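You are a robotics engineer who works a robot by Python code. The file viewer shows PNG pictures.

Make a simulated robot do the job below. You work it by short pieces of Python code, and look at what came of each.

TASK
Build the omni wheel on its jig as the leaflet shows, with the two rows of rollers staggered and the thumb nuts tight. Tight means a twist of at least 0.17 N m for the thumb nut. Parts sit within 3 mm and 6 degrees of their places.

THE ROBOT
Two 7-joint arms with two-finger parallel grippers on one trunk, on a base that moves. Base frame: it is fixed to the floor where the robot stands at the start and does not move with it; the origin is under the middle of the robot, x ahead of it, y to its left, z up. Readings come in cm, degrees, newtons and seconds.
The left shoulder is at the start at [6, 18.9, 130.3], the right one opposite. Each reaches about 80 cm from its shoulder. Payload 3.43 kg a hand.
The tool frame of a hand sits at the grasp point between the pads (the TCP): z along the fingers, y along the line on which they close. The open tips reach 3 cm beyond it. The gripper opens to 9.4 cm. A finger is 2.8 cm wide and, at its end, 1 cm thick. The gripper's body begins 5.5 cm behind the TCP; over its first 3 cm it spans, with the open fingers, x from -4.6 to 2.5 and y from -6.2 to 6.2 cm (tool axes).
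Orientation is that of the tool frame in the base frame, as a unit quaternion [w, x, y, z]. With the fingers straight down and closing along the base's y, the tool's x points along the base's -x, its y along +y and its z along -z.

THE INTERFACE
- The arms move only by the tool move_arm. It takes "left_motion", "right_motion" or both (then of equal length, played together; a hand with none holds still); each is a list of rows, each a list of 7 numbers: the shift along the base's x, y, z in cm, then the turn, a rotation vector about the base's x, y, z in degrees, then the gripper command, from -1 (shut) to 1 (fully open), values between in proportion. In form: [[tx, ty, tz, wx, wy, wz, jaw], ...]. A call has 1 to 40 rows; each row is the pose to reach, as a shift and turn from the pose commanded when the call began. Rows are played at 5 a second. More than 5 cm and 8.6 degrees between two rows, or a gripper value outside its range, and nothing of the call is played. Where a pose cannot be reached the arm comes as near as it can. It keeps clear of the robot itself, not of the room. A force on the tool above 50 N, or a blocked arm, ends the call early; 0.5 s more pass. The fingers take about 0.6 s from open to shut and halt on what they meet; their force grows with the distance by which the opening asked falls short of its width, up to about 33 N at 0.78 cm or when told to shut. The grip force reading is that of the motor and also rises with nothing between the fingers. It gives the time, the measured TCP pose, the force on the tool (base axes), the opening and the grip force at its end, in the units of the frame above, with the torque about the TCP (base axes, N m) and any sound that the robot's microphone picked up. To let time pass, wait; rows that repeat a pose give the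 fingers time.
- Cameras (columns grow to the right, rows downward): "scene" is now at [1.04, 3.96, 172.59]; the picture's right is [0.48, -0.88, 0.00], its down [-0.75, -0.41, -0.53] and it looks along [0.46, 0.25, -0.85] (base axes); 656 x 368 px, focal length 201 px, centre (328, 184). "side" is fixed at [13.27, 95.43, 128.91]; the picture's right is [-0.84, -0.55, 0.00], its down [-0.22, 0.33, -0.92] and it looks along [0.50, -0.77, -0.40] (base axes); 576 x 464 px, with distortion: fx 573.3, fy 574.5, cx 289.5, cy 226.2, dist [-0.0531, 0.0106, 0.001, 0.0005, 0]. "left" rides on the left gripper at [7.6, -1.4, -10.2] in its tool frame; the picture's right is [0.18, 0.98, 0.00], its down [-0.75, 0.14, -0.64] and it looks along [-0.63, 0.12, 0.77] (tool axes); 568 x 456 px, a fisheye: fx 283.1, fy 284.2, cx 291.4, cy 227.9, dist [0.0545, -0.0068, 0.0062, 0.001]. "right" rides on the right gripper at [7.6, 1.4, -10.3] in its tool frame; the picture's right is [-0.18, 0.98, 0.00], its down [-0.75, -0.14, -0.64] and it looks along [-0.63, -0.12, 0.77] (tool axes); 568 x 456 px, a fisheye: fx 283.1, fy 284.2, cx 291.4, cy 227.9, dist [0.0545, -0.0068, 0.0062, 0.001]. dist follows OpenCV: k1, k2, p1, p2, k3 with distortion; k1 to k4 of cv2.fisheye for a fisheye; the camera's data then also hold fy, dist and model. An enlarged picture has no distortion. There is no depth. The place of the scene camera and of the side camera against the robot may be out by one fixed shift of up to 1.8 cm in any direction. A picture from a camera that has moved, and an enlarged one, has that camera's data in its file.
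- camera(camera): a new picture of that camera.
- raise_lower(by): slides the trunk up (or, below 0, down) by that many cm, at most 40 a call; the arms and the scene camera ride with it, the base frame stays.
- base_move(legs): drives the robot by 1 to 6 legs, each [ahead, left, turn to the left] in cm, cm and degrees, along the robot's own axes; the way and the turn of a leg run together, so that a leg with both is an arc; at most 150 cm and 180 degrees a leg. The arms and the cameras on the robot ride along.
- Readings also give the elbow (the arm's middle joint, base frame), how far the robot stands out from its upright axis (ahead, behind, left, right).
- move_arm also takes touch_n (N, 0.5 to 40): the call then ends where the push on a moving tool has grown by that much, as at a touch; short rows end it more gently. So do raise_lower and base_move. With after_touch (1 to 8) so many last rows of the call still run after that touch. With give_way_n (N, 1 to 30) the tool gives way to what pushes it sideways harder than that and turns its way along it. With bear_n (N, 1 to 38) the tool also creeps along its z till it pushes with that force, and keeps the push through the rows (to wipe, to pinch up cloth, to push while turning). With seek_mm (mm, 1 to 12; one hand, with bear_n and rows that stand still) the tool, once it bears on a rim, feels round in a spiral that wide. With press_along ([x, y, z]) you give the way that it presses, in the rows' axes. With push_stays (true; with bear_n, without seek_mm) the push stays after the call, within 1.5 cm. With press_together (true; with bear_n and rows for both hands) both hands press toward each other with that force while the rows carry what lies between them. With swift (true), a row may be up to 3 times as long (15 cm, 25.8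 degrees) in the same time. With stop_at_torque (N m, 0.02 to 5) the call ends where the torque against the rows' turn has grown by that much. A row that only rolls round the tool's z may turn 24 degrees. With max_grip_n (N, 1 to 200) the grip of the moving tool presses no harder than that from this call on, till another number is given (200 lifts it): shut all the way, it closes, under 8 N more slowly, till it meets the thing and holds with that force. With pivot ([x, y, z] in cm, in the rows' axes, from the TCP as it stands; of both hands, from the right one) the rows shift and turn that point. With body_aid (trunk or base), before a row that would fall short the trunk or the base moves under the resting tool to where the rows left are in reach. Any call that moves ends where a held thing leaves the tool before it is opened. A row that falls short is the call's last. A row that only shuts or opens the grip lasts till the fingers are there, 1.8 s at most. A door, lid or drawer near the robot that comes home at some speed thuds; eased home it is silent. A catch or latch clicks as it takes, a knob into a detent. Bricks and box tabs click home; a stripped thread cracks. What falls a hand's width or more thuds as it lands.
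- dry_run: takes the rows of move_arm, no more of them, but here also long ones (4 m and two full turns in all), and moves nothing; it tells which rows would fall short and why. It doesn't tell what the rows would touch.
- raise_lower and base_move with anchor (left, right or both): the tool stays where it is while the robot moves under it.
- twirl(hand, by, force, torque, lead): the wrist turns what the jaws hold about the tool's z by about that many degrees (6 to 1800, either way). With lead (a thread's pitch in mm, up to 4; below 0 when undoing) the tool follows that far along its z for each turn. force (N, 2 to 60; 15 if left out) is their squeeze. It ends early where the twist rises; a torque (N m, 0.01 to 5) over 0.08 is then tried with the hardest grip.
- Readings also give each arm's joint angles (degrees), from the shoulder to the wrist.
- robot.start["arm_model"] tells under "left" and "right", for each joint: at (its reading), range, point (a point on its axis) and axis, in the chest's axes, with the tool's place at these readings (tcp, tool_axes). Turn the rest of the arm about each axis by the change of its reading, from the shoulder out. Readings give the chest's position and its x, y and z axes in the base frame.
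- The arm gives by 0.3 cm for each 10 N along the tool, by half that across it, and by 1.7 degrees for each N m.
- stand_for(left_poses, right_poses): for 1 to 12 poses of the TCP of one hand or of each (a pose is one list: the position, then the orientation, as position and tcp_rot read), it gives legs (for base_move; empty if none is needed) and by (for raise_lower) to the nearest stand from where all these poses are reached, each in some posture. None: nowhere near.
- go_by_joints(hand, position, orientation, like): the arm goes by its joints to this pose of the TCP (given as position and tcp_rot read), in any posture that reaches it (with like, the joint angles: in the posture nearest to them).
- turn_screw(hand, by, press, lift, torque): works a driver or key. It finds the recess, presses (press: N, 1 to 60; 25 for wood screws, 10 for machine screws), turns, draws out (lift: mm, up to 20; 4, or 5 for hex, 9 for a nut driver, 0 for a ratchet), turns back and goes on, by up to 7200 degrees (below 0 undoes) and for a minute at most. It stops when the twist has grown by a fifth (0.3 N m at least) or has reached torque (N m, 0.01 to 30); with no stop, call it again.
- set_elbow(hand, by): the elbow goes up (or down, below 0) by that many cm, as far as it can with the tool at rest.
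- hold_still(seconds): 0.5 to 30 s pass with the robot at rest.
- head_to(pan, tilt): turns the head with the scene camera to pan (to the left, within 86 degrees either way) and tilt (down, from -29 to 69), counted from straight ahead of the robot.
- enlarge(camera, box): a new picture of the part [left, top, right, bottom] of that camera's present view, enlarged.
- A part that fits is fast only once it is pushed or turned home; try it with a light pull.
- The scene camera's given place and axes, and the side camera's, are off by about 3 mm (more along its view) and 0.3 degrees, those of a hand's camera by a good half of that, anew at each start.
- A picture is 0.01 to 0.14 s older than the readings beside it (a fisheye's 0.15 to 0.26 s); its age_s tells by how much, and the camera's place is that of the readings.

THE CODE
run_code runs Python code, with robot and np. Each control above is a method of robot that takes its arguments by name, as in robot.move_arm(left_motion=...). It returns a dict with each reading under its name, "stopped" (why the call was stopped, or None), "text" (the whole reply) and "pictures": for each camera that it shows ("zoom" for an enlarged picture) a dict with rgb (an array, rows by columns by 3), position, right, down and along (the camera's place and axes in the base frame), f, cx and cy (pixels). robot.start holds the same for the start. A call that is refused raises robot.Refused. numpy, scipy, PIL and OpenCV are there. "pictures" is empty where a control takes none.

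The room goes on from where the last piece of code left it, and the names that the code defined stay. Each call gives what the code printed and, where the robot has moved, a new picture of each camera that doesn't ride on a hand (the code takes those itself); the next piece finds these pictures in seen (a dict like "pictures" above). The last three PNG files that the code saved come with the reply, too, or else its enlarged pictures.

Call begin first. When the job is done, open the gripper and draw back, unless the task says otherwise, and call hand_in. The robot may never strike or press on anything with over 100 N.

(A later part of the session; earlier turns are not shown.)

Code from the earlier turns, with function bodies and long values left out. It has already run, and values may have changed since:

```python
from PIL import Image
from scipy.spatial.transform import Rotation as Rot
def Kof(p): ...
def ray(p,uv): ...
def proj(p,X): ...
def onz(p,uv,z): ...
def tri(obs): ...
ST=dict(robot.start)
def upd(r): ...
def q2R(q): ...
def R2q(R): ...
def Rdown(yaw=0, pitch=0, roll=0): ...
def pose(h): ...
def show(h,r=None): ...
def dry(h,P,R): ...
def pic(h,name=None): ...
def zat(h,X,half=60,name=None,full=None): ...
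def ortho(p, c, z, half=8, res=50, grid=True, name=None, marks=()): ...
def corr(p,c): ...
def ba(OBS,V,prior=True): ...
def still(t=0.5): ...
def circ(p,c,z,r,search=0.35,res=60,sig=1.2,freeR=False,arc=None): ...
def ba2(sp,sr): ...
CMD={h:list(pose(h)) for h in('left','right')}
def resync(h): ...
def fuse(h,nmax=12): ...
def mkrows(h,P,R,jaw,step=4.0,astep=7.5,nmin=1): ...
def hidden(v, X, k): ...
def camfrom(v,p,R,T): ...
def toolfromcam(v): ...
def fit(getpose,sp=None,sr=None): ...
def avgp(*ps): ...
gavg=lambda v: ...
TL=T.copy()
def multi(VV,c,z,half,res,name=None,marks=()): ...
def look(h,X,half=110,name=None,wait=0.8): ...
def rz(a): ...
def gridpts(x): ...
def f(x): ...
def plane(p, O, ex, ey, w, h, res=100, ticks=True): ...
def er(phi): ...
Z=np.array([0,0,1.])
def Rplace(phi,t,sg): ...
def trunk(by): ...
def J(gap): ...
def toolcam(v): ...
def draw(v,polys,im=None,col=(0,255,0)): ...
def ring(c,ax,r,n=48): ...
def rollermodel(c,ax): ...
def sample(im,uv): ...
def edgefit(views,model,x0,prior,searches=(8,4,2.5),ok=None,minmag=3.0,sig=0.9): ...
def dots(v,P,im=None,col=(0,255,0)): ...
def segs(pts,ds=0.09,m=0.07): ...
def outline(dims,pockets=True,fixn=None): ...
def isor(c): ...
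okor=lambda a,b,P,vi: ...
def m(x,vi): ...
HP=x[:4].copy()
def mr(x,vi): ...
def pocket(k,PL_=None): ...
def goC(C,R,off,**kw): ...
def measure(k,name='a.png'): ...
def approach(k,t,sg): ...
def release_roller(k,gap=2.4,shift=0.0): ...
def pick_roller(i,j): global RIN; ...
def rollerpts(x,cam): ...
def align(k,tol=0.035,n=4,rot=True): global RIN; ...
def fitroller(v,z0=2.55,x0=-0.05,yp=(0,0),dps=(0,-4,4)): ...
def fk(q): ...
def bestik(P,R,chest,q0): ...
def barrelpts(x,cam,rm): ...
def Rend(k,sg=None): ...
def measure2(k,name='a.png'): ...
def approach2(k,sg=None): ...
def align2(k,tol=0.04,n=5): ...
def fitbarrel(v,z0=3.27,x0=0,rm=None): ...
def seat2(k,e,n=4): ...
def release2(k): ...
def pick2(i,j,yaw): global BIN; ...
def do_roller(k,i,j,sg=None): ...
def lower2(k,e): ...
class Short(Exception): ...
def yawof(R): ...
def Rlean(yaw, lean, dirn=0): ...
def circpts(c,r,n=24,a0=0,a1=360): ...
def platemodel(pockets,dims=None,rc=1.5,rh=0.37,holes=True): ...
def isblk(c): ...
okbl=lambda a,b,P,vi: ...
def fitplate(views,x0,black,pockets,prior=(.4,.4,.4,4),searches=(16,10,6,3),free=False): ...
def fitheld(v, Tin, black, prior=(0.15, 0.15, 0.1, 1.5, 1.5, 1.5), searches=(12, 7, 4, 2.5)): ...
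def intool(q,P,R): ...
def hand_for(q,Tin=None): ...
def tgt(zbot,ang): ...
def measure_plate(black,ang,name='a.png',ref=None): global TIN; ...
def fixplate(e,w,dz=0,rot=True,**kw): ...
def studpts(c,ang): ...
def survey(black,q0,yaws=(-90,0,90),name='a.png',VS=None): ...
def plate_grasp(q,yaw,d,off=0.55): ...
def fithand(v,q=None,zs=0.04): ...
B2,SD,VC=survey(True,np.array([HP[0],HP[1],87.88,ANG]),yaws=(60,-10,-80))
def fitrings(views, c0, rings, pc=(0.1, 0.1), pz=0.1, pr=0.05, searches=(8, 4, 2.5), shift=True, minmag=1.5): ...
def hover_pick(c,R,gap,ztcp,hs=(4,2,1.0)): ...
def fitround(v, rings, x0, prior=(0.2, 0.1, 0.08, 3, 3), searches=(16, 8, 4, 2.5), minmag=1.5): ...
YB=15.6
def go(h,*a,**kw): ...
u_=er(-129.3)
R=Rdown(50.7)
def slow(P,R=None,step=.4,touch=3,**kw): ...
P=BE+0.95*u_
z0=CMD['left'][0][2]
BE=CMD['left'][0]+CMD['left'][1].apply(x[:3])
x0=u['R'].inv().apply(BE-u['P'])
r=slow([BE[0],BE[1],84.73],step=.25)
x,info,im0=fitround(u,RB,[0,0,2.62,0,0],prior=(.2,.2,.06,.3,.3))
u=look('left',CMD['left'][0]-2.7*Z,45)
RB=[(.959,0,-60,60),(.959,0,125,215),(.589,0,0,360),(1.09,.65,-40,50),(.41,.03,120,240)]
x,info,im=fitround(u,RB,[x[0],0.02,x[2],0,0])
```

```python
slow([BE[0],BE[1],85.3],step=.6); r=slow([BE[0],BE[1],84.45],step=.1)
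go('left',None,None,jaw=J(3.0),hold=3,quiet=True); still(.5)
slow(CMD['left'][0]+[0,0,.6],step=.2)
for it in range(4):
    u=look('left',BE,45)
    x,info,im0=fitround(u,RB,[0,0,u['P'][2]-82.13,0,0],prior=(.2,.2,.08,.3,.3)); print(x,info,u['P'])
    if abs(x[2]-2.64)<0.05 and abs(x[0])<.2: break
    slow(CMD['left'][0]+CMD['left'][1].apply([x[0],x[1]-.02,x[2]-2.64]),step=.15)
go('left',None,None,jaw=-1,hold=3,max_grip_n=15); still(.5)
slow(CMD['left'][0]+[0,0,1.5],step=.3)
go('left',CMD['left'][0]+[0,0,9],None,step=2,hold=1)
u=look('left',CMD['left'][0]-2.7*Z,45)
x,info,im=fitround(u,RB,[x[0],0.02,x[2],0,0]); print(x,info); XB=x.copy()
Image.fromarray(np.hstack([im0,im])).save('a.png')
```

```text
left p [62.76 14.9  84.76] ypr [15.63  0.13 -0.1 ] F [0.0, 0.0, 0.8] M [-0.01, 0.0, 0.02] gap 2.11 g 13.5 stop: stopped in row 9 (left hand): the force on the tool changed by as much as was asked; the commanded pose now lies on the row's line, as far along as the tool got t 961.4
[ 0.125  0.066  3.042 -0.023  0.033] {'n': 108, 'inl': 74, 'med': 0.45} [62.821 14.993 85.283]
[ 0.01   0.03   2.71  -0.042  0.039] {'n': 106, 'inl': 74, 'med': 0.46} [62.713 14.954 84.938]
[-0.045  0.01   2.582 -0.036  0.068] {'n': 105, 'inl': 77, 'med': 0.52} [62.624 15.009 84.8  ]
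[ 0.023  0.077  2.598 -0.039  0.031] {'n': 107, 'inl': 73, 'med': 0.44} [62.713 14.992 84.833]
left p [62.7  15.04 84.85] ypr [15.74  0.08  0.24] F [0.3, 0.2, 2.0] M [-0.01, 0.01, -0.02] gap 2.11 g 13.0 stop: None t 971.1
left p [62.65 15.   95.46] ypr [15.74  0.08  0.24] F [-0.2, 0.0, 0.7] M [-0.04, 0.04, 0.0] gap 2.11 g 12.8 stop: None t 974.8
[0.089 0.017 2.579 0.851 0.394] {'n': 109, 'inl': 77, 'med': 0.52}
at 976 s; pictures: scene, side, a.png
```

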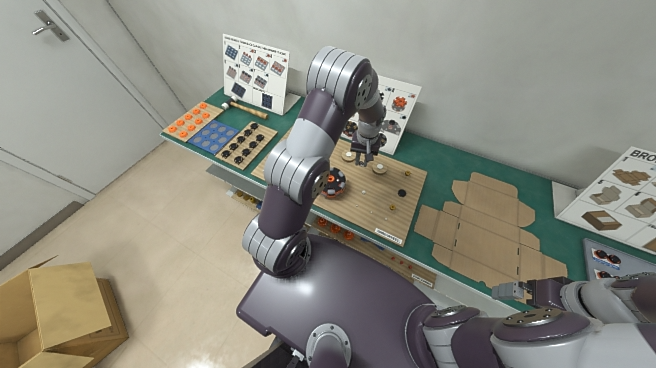

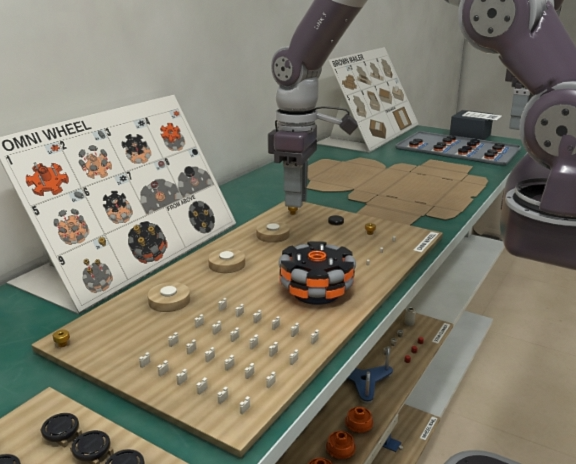

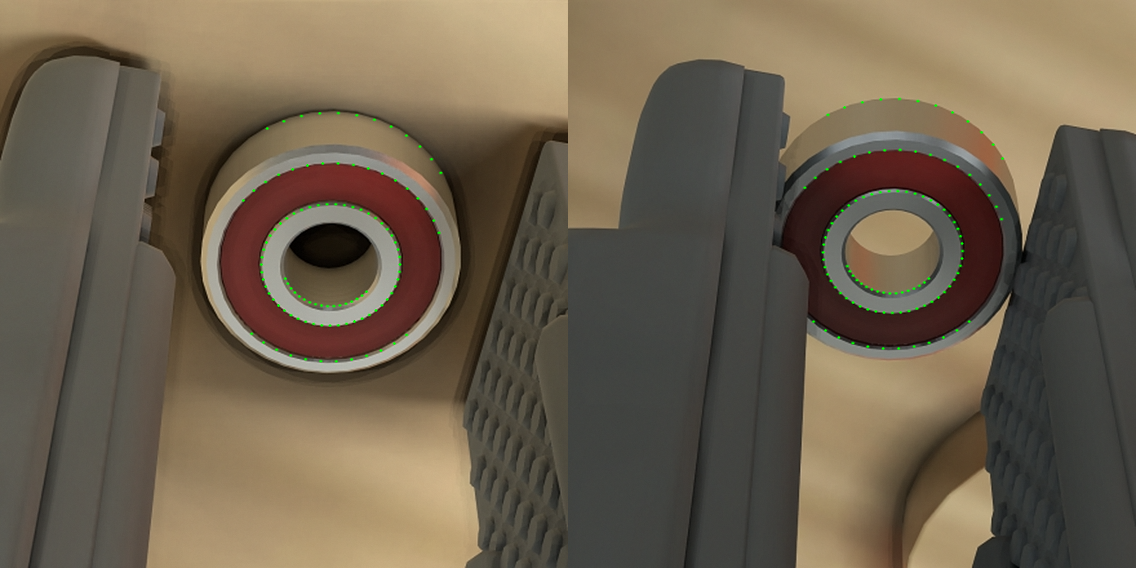

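```python
PL=B2.copy(); HP[:2]=SD[:2]; HP[3]=SD[2]; REFBLACK=True
XB=np.array([0.06,0.02,2.63,0,0])
def fithand3(v,extra=()):
    q=PL; P,Tn=platemodel(False,None,1.455,.35); R=Rot.from_euler('z',q[3],degrees=True); P=R.apply(P)+q[:3]; Tn=R.apply(Tn); n0=len(P)
    a,b=studpts(HP[:2],HP[3]); P=np.vstack([P,a]+[e[0] for e in extra]);Tn=np.vstack([Tn,b]+[e[1] for e in extra])
    # drop points hidden by the fingers or the hand
    Pt=v['R'].inv().apply(P-v['P']); g=ST['left_finger_gap']/2; vis=np.ones(len(P),bool)
    for t in np.linspace(0,.9,40):
        Q=Pt+t*(TL[:3]-Pt); vis&=~((abs(Q[:,0])<1.5)&(abs(Q[:,1])>g-.15)&(abs(Q[:,1])<g+np.where(Q[:,2]<.5,1.8,1.2))&(Q[:,2]<3.05))
        vis&=~((Q[:,2]<-5.3)&(Q[:,0]<2.6)); vis&=~((np.hypot(Q[:,0],Q[:,1])<g+.15)&(Q[:,2]>1.8)&(Q[:,2]<HELDZ))
    isp=np.arange(len(P))[vis]<n0; P=P[vis];Tn=Tn[vis]
    def mm(x,vi): return camfrom(v,v['P']+x[:3],Rot.from_rotvec(x[3:],degrees=True)*v['R'],TL),P,Tn
    x,info=edgefit([v],mm,np.zeros(6),[.08,.08,.04,.12,.12,.12],searches=(8,4,2.5),ok=lambda a,b,P,vi:okbl(a,b,P,vi)|~isp,minmag=1.5)
    return v['P']+x[:3],Rot.from_rotvec(x[3:],degrees=True)*v['R'],x,info,dots(mm(x,0)[0],P)
HELDZ=3.35
def measure_round(target,rings,xin,hgt,name='a.png',half=45,pz=.015):
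    v=look('left',np.r_[HP[:2],87.9]*.5+.5*np.r_[target[:2],87.9]-1.0*er(yawof(CMD['left'][1])),110)
    P,R,dx,info,im=fithand3(v)
    u=look('left',CMD['left'][0]+CMD['left'][1].apply(xin[:3]),half,wait=0)
    x,info2,im2=fitround(u,rings,xin,prior=(.2,.05,pz,2,2))
    Rp=R*Rot.from_rotvec([x[3],x[4],0],degrees=True)
    B=P+R.apply(x[:3])+Rp.apply([0,0,hgt]); e=B-target
    print('hand fix',dx[:3],info,'part',x,info2); print('  part bottom - target',e,'tilt',np.degrees(Rp.apply([0,0,1])[:2]).round(1))
    if name: Image.fromarray(np.hstack([im,im2])).save(name)
    return e,x
SEAT=np.r_[HP[:2],88.3]
def gob(B,R,xin,hgt): return np.array(B)-R.apply(xin[:3]+[0,0,hgt])
R=Rdown(YB)
go('left',gob(SEAT+3*Z,R,XB,.7),R,step=2,hold=1,quiet=True); still(.5); resync('left')
for h_ in(2,1,.35):
    slow(gob(SEAT+h_*Z,R,XB,.7),R); still(.5); fuse('left')
for it in range(4):
    e,x=measure_round(SEAT,RB,XB,.7)
    if np.hypot(*e[:2])<.035: break
    slow(CMD['left'][0]-[e[0],e[1],0])
print(ST['left_joint angles']); zat('side',SEAT,30,'b.png');
```

```text
hand fix [ 0.022  0.091 -0.058] {'n': 396, 'inl': 357, 'med': 0.29} part [ 0.066  0.016  2.625 -1.504 -1.095] {'n': 104, 'inl': 71, 'med': 0.38}
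  part bottom - target [0.01  0.091 0.353] tilt [0.7 1.8]
hand fix [ 0.057  0.04  -0.055] {'n': 401, 'inl': 367, 'med': 0.33} part [ 0.066  0.018  2.625 -1.304 -1.286] {'n': 103, 'inl': 74, 'med': 0.36}
  part bottom - target [0.008 0.025 0.375] tilt [0.9 1.7]
[7.9, 29.4, 11.0, 119.5, 0.0, 20.1, 7.7]
at 985 s; pictures: scene, side, a.png, b.png
```

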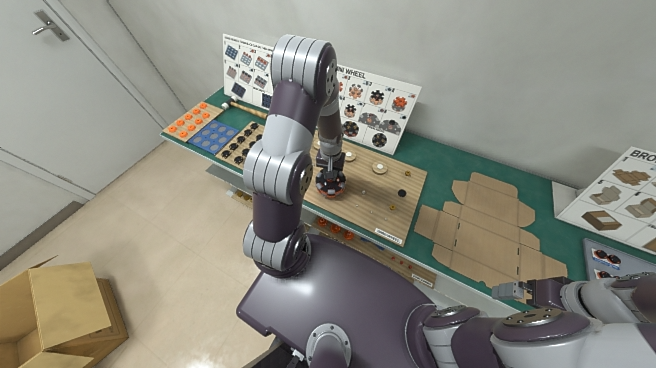

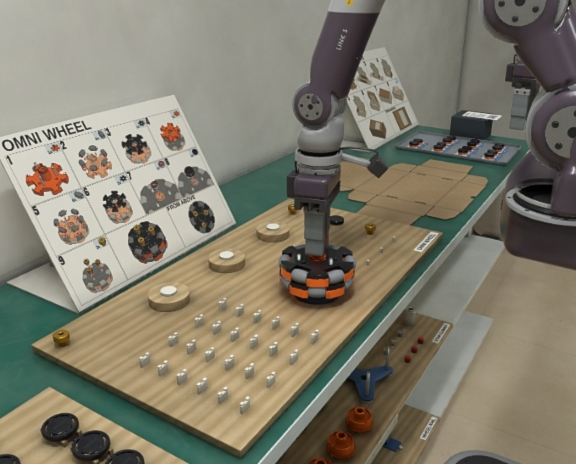

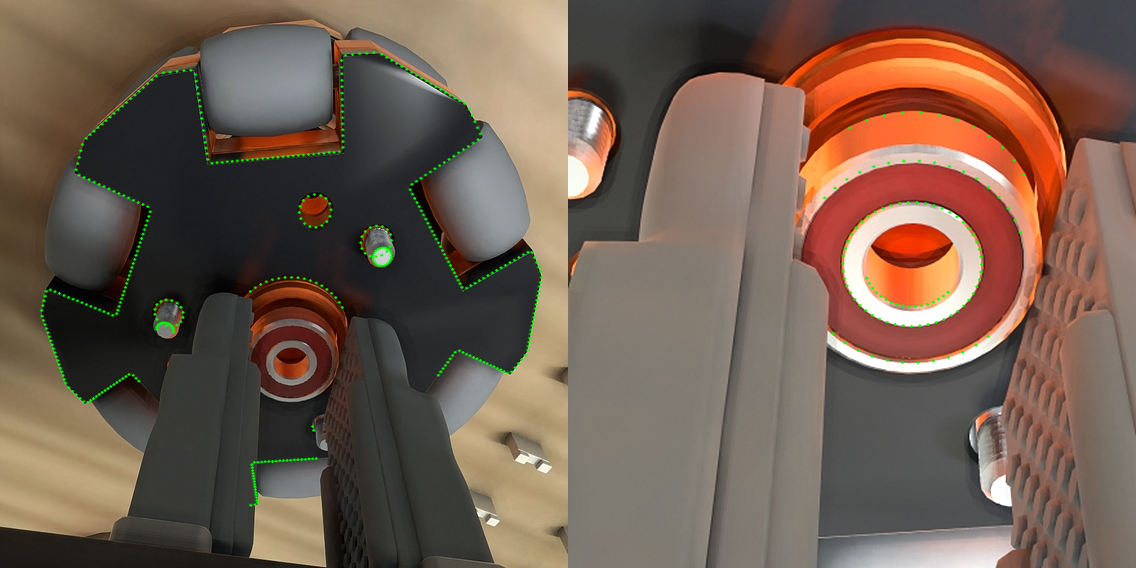

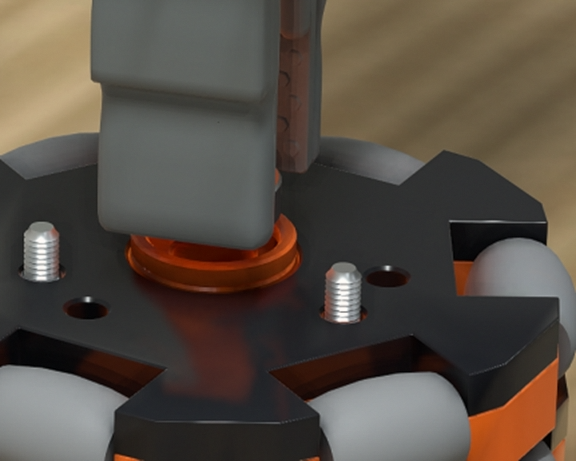

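```python
r=slow(CMD['left'][0]-[0,0.02,e[2]+0.45],step=.08,touch=3); show('left')
e,x=measure_round(SEAT,RB,XB,.7); zat('side',SEAT,30,'b.png');
```

```text
left p [53.46 23.32 91.29] ypr [15.74  0.    0.  ] F [-0.6, 1.9, -0.5] M [0.03, 0.03, -0.03] gap 2.11 g 13.3 stop: stopped in row 11 (left hand): the force on the tool changed by as much as was asked; the commanded pose now lies on the row's line, as far along as the tool got t 987.4
left p [53.46 23.32 91.29] ypr [15.74  0.    0.  ] F [-0.6, 1.9, -0.5] M [0.03, 0.03, -0.03] gap 2.11 g 13.3 stop: stopped in row 11 (left hand): the force on the tool changed by as much as was asked; the commanded pose now lies on the row's line, as far along as the tool got t 987.4
hand fix [-0.112  0.075  0.031] {'n': 388, 'inl': 353, 'med': 0.35} part [0.009 0.034 2.632 0.159 7.365] {'n': 100, 'inl': 79, 'med': 0.4}
  part bottom - target [-0.032 -0.002 -0.213] tilt [-7.  -2.1]
at 988 s; pictures: scene, side, a.png, b.png
```

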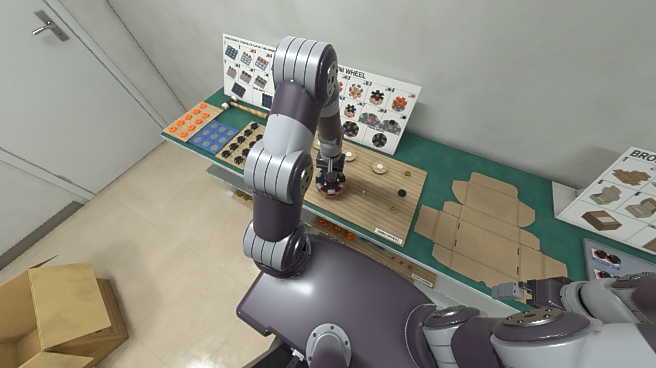

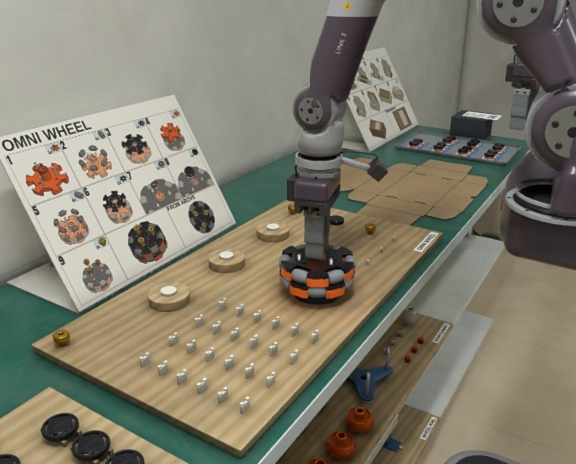

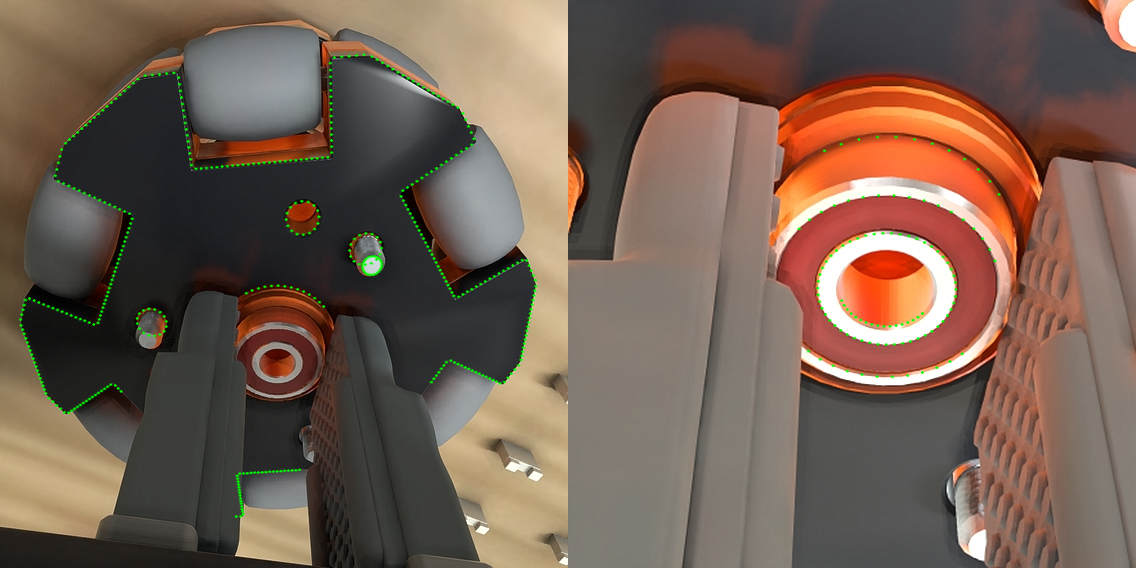

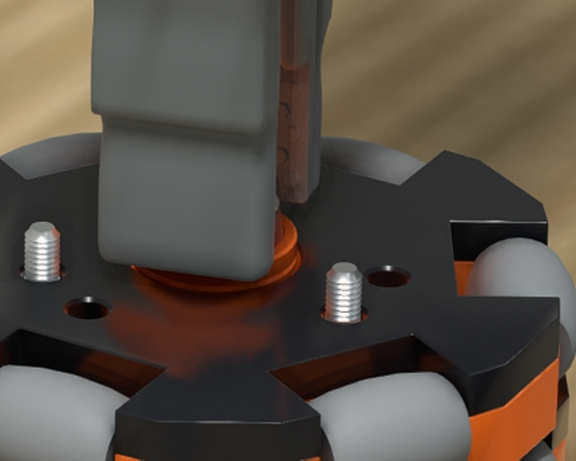

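```python
slow(CMD['left'][0]+0.07*er(YB),step=.05,touch=5)
r=slow(CMD['left'][0]-[0,0,.2],step=.05,touch=4); show('left')
e,x=measure_round(SEAT,RB,np.r_[x[:3],0,4],.7)
```

```text
left p [53.31 23.35 91.34] ypr [15.74  0.    0.  ] F [0.2, 2.8, 3.0] M [0.04, -0.02, 0.01] gap 2.11 g 12.5 stop: None t 990.5
hand fix [ 0.008 -0.007  0.033] {'n': 396, 'inl': 355, 'med': 0.31} part [ 0.03   0.024  2.634 -0.036  2.701] {'n': 98, 'inl': 76, 'med': 0.46}
  part bottom - target [ 0.039 -0.011 -0.349] tilt [-2.6 -0.6]
at 991 s; pictures: scene, side, a.png
```

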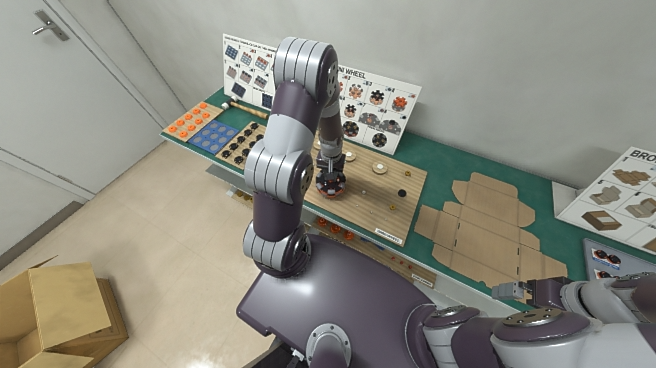

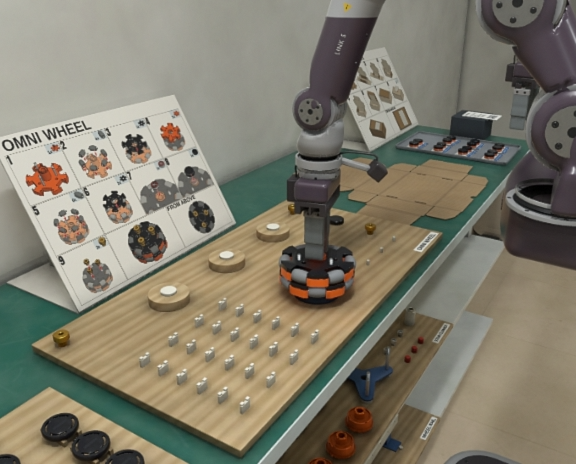

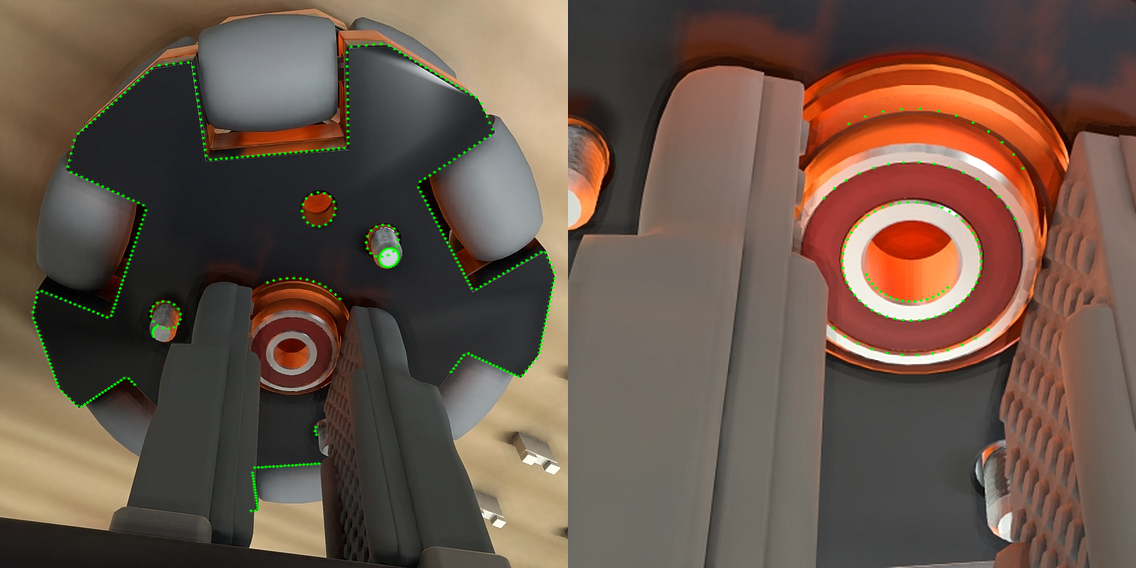

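```python
go('left',CMD['left'][0]+[0,0,.05],None,jaw=J(2.65),hold=3); still(.5)
slow(CMD['left'][0]+[0,0,2.5],step=.3,touch=6)
a=zat('side',SEAT,22)
go('left',[HP[0],HP[1],93],None,jaw=-1,hold=3,max_grip_n=10,quiet=True); still(.5)
r=slow([HP[0],HP[1],91.3],step=.1,touch=3); z1=pose('left')[0][2]
r=go('left',None,None,hold=8,bear_n=15); print(r['text'])
go('left',CMD['left'][0]+[0,0,3],None,step=1,hold=1)
b=zat('side',SEAT,22)
Image.fromarray(np.hstack([a['rgb'],b['rgb']])).save('b.png')
```

```text
left p [53.31 23.34 91.27] ypr [15.29  0.07  0.36] F [-0.2, 0.5, 2.3] M [0.01, -0.01, 0.0] gap 2.62 g 0.9 stop: None t 992.5
left p [53.21 23.58 91.57] ypr [15.4  -0.11 -0.02] F [-0.3, 0.1, -0.8] M [0.02, -0.02, 0.01] gap 0.01 g 0.6 stop: stopped in row 17 (left hand): the force on the tool changed by as much as was asked; the commanded pose now lies on the row's line, as far along as the tool got t 1001.1
left p [53.22 23.56 91.54] ypr [15.4  -0.24  0.08] F [0.8, 0.5, 15.3] M [-0.02, 0.1, -0.02] gap 0.01 g 0.2 stop: None t 1003.0
time: 1003.0
left_position: [53.22, 23.56, 91.54]
left_tcp_rot: [0.002, -0.134, 0.991, 0.001]
left_contact_force: [0.8, 0.5, 15.3]
left_mean force: [0.31, 0.77, 13.78]
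left_moment: [-0.02, 0.1, -0.02]
left_finger_gap: 0.01
left_grasp_force: 0.2
left_joint angles: [8.1, 29.6, 11.9, 119.1, 0.2, 19.1, 7.1]
left_elbow: [40.74, 21.62, 136.7]
right_position: [36.03, -35.01, 103.05]
right_tcp_rot: [0.001, 0.0, 1.0, 0.002]
right_contact_force: [0.7, 0.6, 0.0]
right_mean force: [-0.04, 0.06, 0.19]
right_moment: [0.01, -0.01, 0.0]
right_finger_gap: 9.39
right_grasp_force: 0.1
right_joint angles: [45.8, 2.0, 2.2, 143.4, 0.5, 32.5, -46.2]
right_elbow: [23.83, -22.79, 144.46]
left joints allow a turn about the tool's z of: [180.0, -160.0]
trunk travel left (down, up): [-70.3, 28.7]
robot x, y, heading: [14.51, 0.08, 0.0]
stands out: [43.8, 24.6, 28.8, 41.3]
chest position: [14.29, -0.13, 113.07]
chest axes: [[1.0, 0.0001, 0.0], [-0.0001, 1.0, 0.0008], [0.0, -0.0008, 1.0]]
head pan, tilt: [28.7, 58.1]
left p [53.29 23.46 93.88] ypr [15.4  -0.11 -0.02] F [-0.6, -0.3, -0.2] M [-0.02, 0.02, 0.0] gap 0.01 g 0.9 stop: None t 1004.0
at 1004 s; pictures: scene, side, b.png
```

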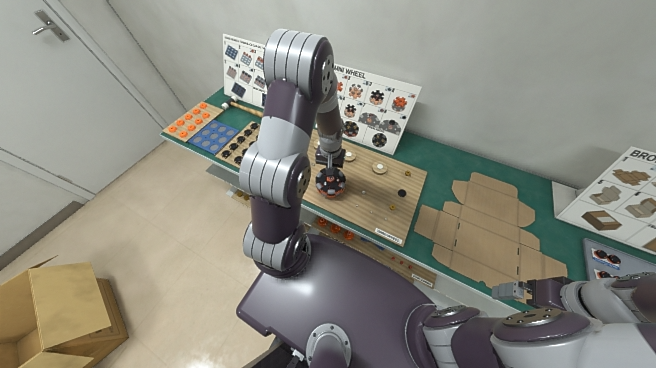

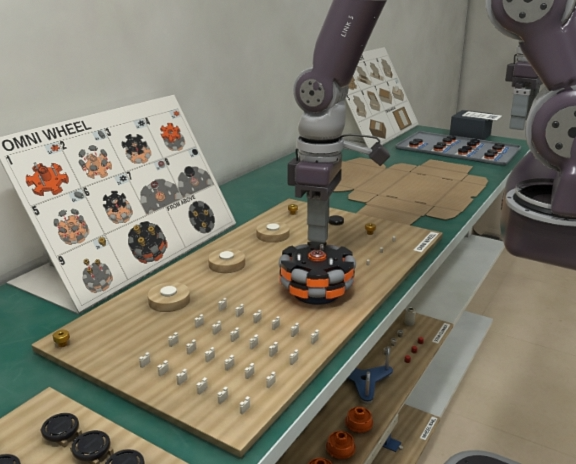

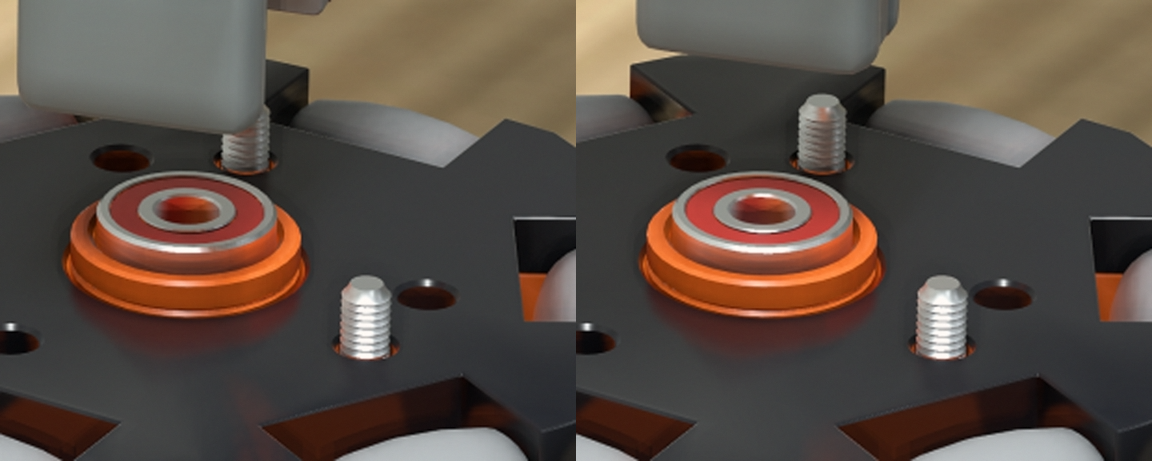

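```python
go('left',[55,20,98],Rdown(0),jaw=1,quiet=True)
trunk(6)
CP=np.array([65.3,-4.3,82.3]); VK=[]
for yaw in(0,-75,60):
    go('left',[CP[0]-1,CP[1]+.5,92],Rdown(yaw),hold=1,quiet=True); VK.append(look('left',CP,45)); print(ST['left_joint angles'])
NP=np.array([56.7,-3,83.2]); VN=[]
for yaw in(60,-10,-90):
    go('left',[NP[0],NP[1],92],Rdown(yaw),hold=1,quiet=True); VN.append(look('left',NP,45)); print(ST['left_joint angles'])
Image.fromarray(np.vstack([np.hstack([v['rgb'] for v in VK]),np.hstack([v['rgb'] for v in VN])])).save('a.png')
```

```text
chest [14.31, -0.04, 118.92] None
[-27.2, 60.6, 2.1, 76.9, 0.0, 40.4, 27.1]
[-27.2, 59.0, 4.0, 77.4, 0.0, 39.7, -47.4]
[-27.3, 58.2, 6.2, 75.6, -0.1, 40.5, 87.2]
[-30.9, 46.8, 12.8, 93.0, -0.3, 27.5, 91.5]
[-31.0, 45.8, 14.1, 93.1, 0.0, 27.0, 21.1]
[-31.2, 45.7, 14.5, 92.7, -0.5, 27.0, -58.4]
at 1027 s; pictures: scene, side, a.png
```

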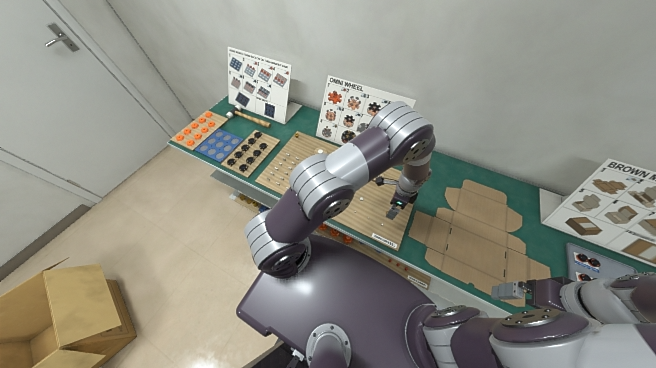

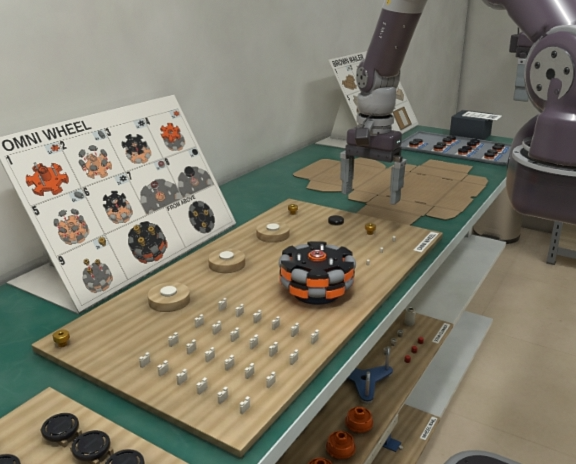

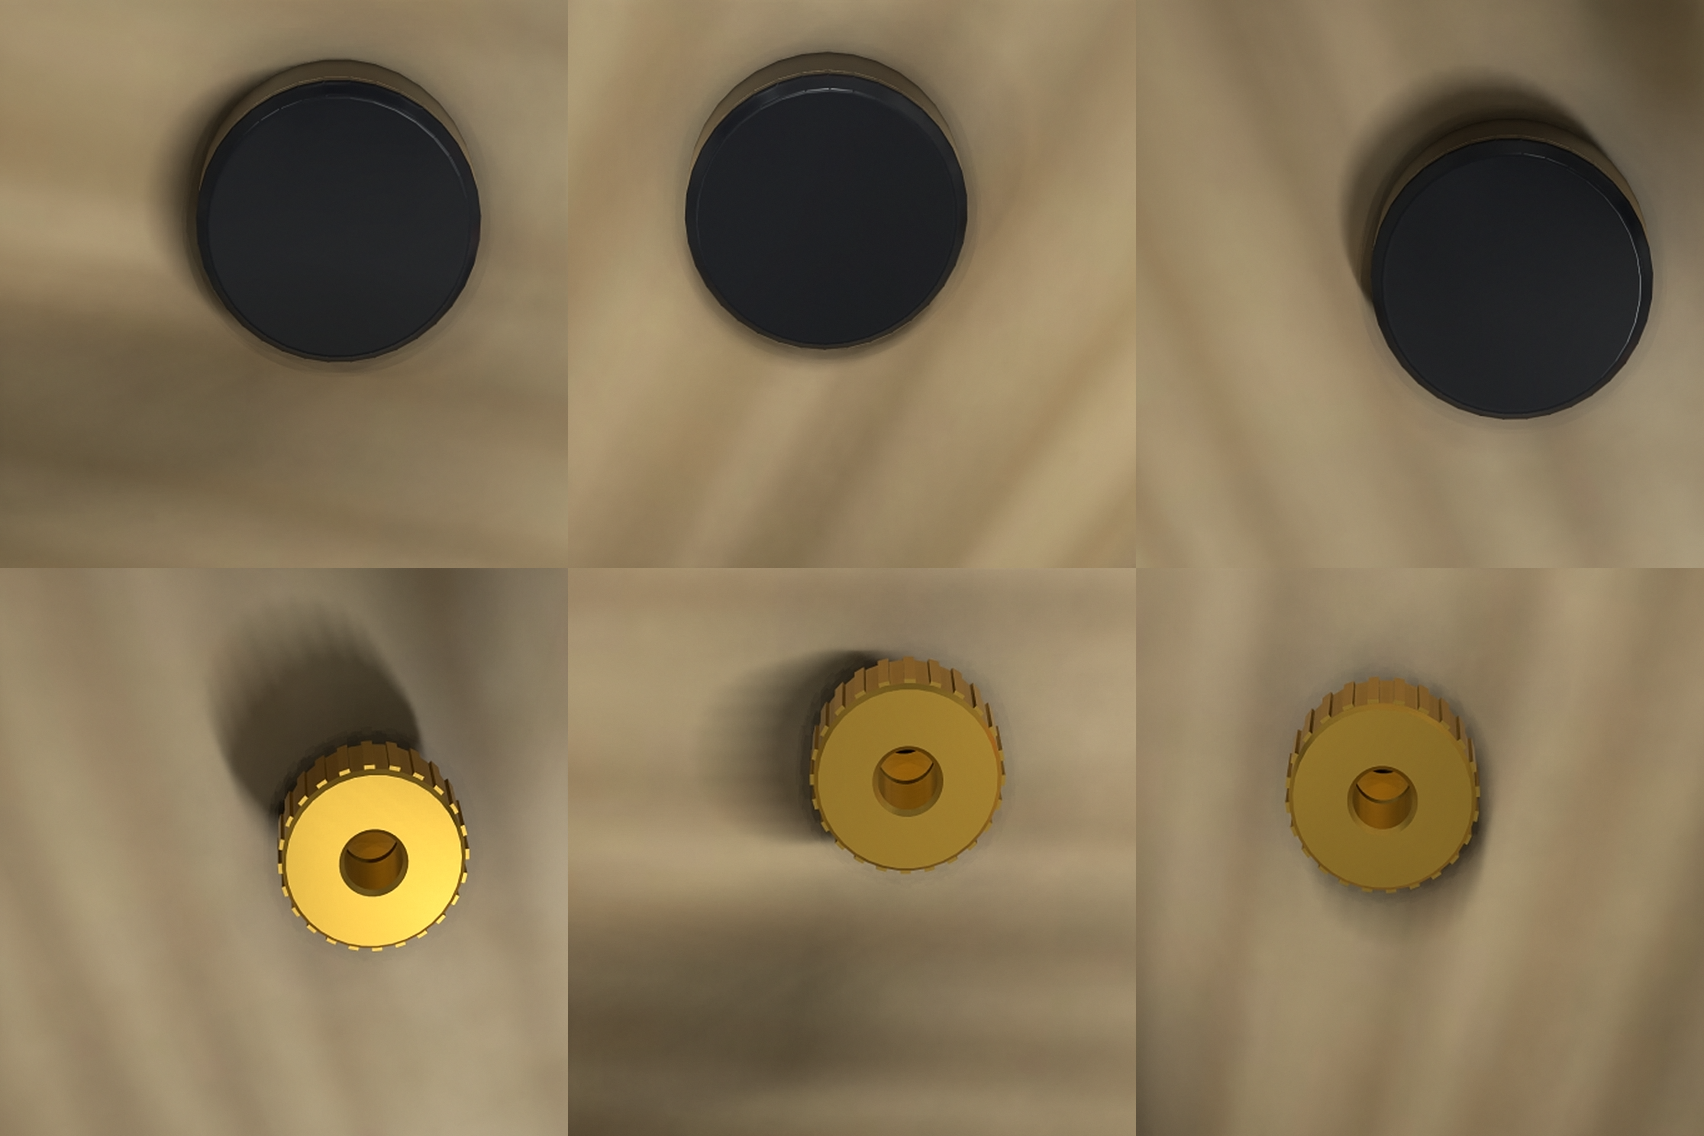

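```python
X,d=tri([(VK[0],(338,226)),(VK[1],(826-568,216)),(VK[2],(1512-1136,284))]); print(X,d)
c,rr,info,ims=fitrings(VK,X,[(1.68,X[2]-.1,'all'),(1.55,X[2],'all'),(1.68,X[2]-.9,'near')],searches=(8,5,3)); print(c,rr,info)
CP=np.r_[c,rr[1,1]]; CR=rr.copy()
X,d=tri([(VN[0],(374,862-568)),(VN[1],(908-568,781-568)),(VN[2],(1382-1136,801-568))]); print(X,d)
c,rr,info,ims2=fitrings(VN,X,[(1.0,X[2],'all'),(.385,X[2],'all')],searches=(6,4,2.5)); print(c,rr,info)
NP=np.r_[c,rr[1,1]]; NR=rr.copy()
Image.fromarray(np.vstack([np.hstack(ims),np.hstack(ims2)])).save('a.png')
```

```text
[64.641 -3.97  82.236] [0.053443558574328864, 0.02985563720940825, 0.031197385865784924]
[64.668 -3.968] [[ 1.72  82.166]
 [ 1.569 82.354]
 [ 1.716 81.358]] {'n': 340, 'inl': 295, 'med': 0.29}
[56.001 -2.594 83.397] [0.006801197441409302, 0.018744949213651486, 0.025137713144340584]
[56.008 -2.588] [[ 1.013 83.4  ]
 [ 0.4   83.401]] {'n': 286, 'inl': 283, 'med': 0.09}
at 1027 s; pictures: a.png
```

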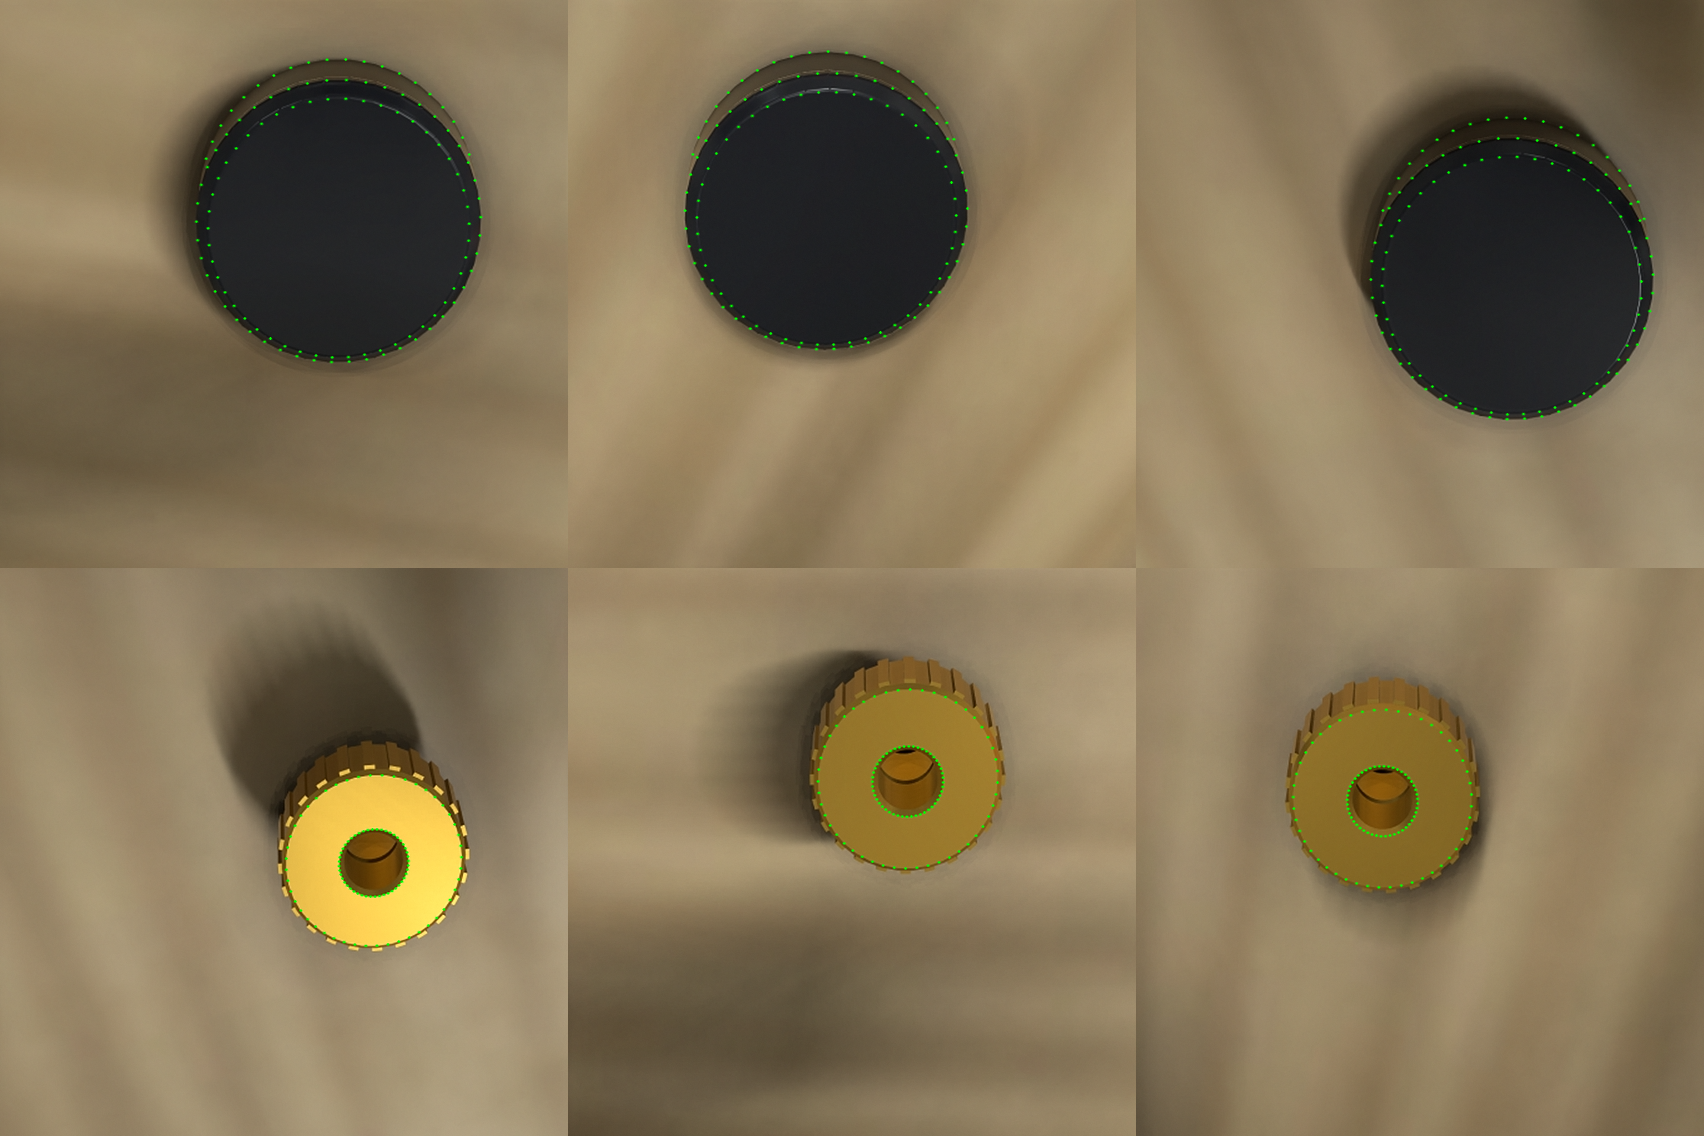

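```python
YC=45.67; R=Rdown(YC); CP[2]=82.34
RC=[(1.72,.175,-60,60),(1.72,.175,130,220),(1.716,.97,-45,55),(1.58,0.01,-50,50)]
def servo_pick(C,R,rings,xin,gap,hs=(5,3,1.6),half=55,zs=.04):
    P=np.array(C)-R.apply(xin[:3])
    go('left',P+[0,0,8],R,jaw=J(gap),hold=2,step=3,quiet=True); still(.5); resync('left')
    for h_ in hs:
        r=slow(P+[0,0,h_],R,step=.6); assert not r['stopped']; still(.5); fuse('left')
    u=look('left',C,half); x0=u['R'].inv().apply(C-u['P']); tl=(u['R'].inv()*Rdown(yawof(u['R']))).as_rotvec(degrees=True)[:2]
    x,info,im=fitround(u,rings,[*x0,*tl],prior=(.3,.3,zs,.3,.3),searches=(24,14,8,4,2.5)); print('hover',x,info,ST['left_joint angles']); assert info['inl']>35
    Cn=CMD['left'][0]+CMD['left'][1].apply(x[:3]); print('seen off by',Cn-C); assert np.linalg.norm(Cn-C)<.5
    P=np.r_[Cn[:2],C[2]]-R.apply(xin[:3])
    r=slow(P,R,step=.2); assert not r['stopped']
    u=look('left',C,half); x0=u['R'].inv().apply(np.r_[Cn[:2],C[2]]-u['P'])
    x,info,im=fitround(u,rings,[*x0,*tl],prior=(.2,.2,zs,.3,.3)); print('at grip',x,info); show('left')
    return x,im
x,im0=servo_pick(CP,R,RC,np.array([.5,.02,2.3]),4.6)
go('left',None,None,jaw=-1,hold=3,max_grip_n=25); still(.5)
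slow(CMD['left'][0]+[0,0,1.5],step=.3)
go('left',CMD['left'][0]+[0,0,10],None,step=2,hold=1)
u=look('left',CMD['left'][0]+R.apply(x[:3]),55)
x,info,im=fitround(u,RC,[x[0],0.02,x[2],0,0],prior=(.2,.05,.03,2,2)); print(x,info); XC=x.copy()
Image.fromarray(np.hstack([im0,im])).save('a.png'); zat('side',CMD['left'][0]-2.7*Z,22,'b.png');
```

```text
hover [ 0.482  0.091  3.89  -0.094  0.254] {'n': 57, 'inl': 51, 'med': 0.26} [-26.8, 65.8, 9.7, 67.2, -0.4, 37.0, 72.9]
seen off by [-0.078  0.089  0.017]
at grip [ 0.533 -0.032  2.402 -0.003  0.299] {'n': 56, 'inl': 42, 'med': 0.5}
left p [64.94 -3.51 84.76] ypr [45.9   0.17  0.19] F [0.8, -0.3, -0.7] M [-0.01, 0.02, 0.0] gap 4.55 g 0.0 stop: None t 1041.5
left p [65.   -3.53 84.76] ypr [45.9   0.21  0.09] F [0.1, 0.5, -0.2] M [0.0, 0.01, -0.02] gap 3.29 g 22.7 stop: None t 1043.0
left p [65.08 -3.58 96.18] ypr [45.65  0.12  0.3 ] F [0.2, 0.8, 0.1] M [-0.02, 0.03, -0.02] gap 3.29 g 22.2 stop: None t 1046.5
[ 0.557  0.055  2.378 -1.01  -0.857] {'n': 57, 'inl': 43, 'med': 0.49}
at 1047 s; pictures: scene, side, a.png, b.png
```

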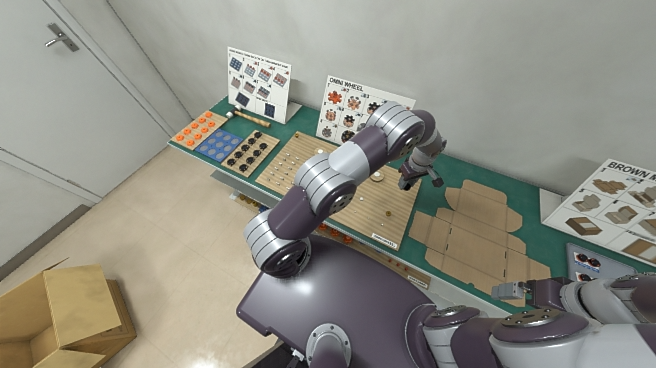

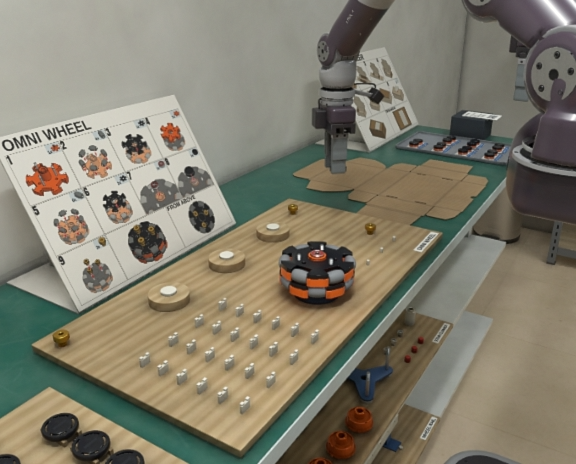

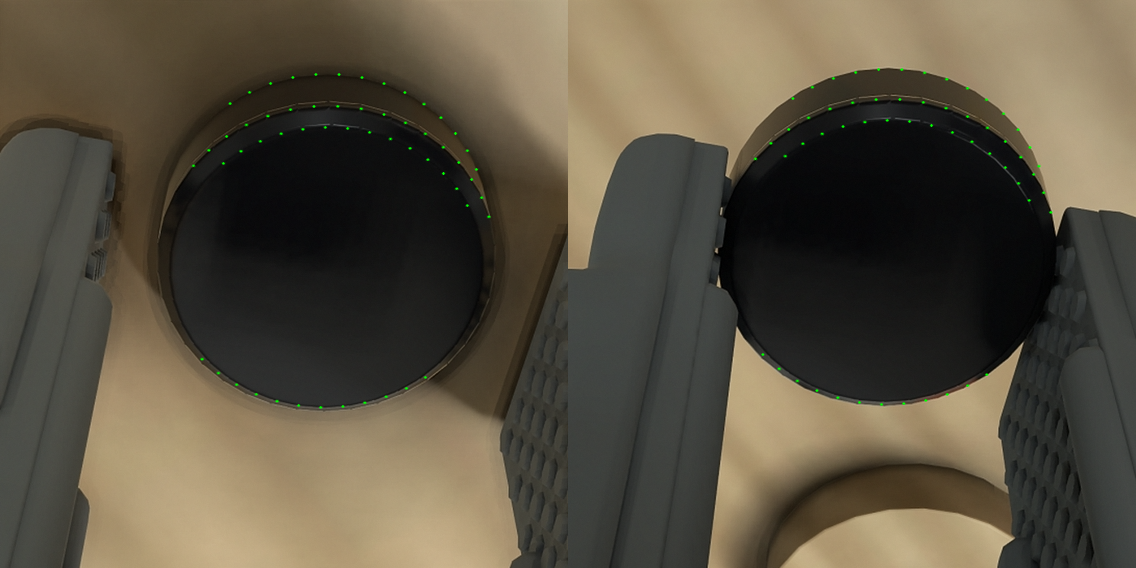

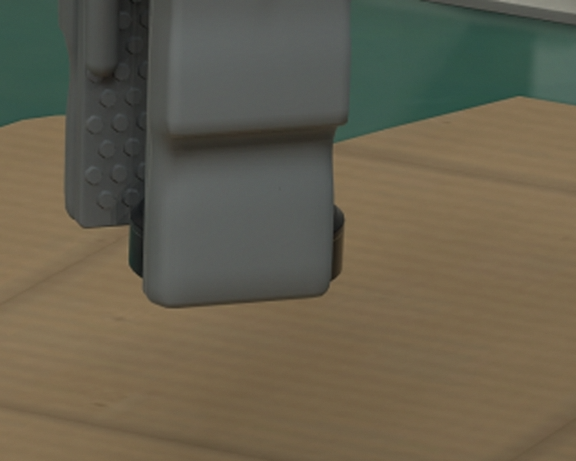

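```python
XC=np.array([.555,.04,2.39,0,0]); HC_=0.97; HELDZ=3.4
go('left',gob(SEAT+3.5*Z,R,XC,HC_),R,step=2.5,hold=1,quiet=True); still(.5); resync('left')
for h_ in(2,1.2,.45):
    r=slow(gob(SEAT+h_*Z,R,XC,HC_),R); still(.5); fuse('left'); assert not r['stopped']
for it in range(4):
    e,x=measure_round(SEAT,RC,XC,HC_,half=55)
    if np.hypot(*e[:2])<.035: break
    slow(CMD['left'][0]-[e[0],e[1],0])
print(ST['left_joint angles']); zat('side',SEAT,30,'b.png');
```

```text
hand fix [ 0.081  0.003 -0.016] {'n': 432, 'inl': 399, 'med': 0.31} part [0.558 0.054 2.393 0.03  0.399] {'n': 56, 'inl': 38, 'med': 0.45}
  part bottom - target [-0.038 -0.01   0.429] tilt [-0.  -0.1]
hand fix [ 0.096 -0.047 -0.043] {'n': 426, 'inl': 388, 'med': 0.3} part [0.556 0.052 2.393 0.12  0.408] {'n': 57, 'inl': 37, 'med': 0.37}
  part bottom - target [ 0.055 -0.029  0.354] tilt [ 0.  -0.2]
hand fix [ 0.044 -0.057 -0.019] {'n': 424, 'inl': 390, 'med': 0.31} part [ 0.55   0.04   2.392 -1.214  0.748] {'n': 55, 'inl': 39, 'med': 0.6}
  part bottom - target [-0.019  0.006  0.39 ] tilt [-1.2  0.5]
[8.4, 31.6, 26.9, 107.4, -0.3, 13.9, 37.7]
at 1060 s; pictures: scene, side, a.png, b.png
```

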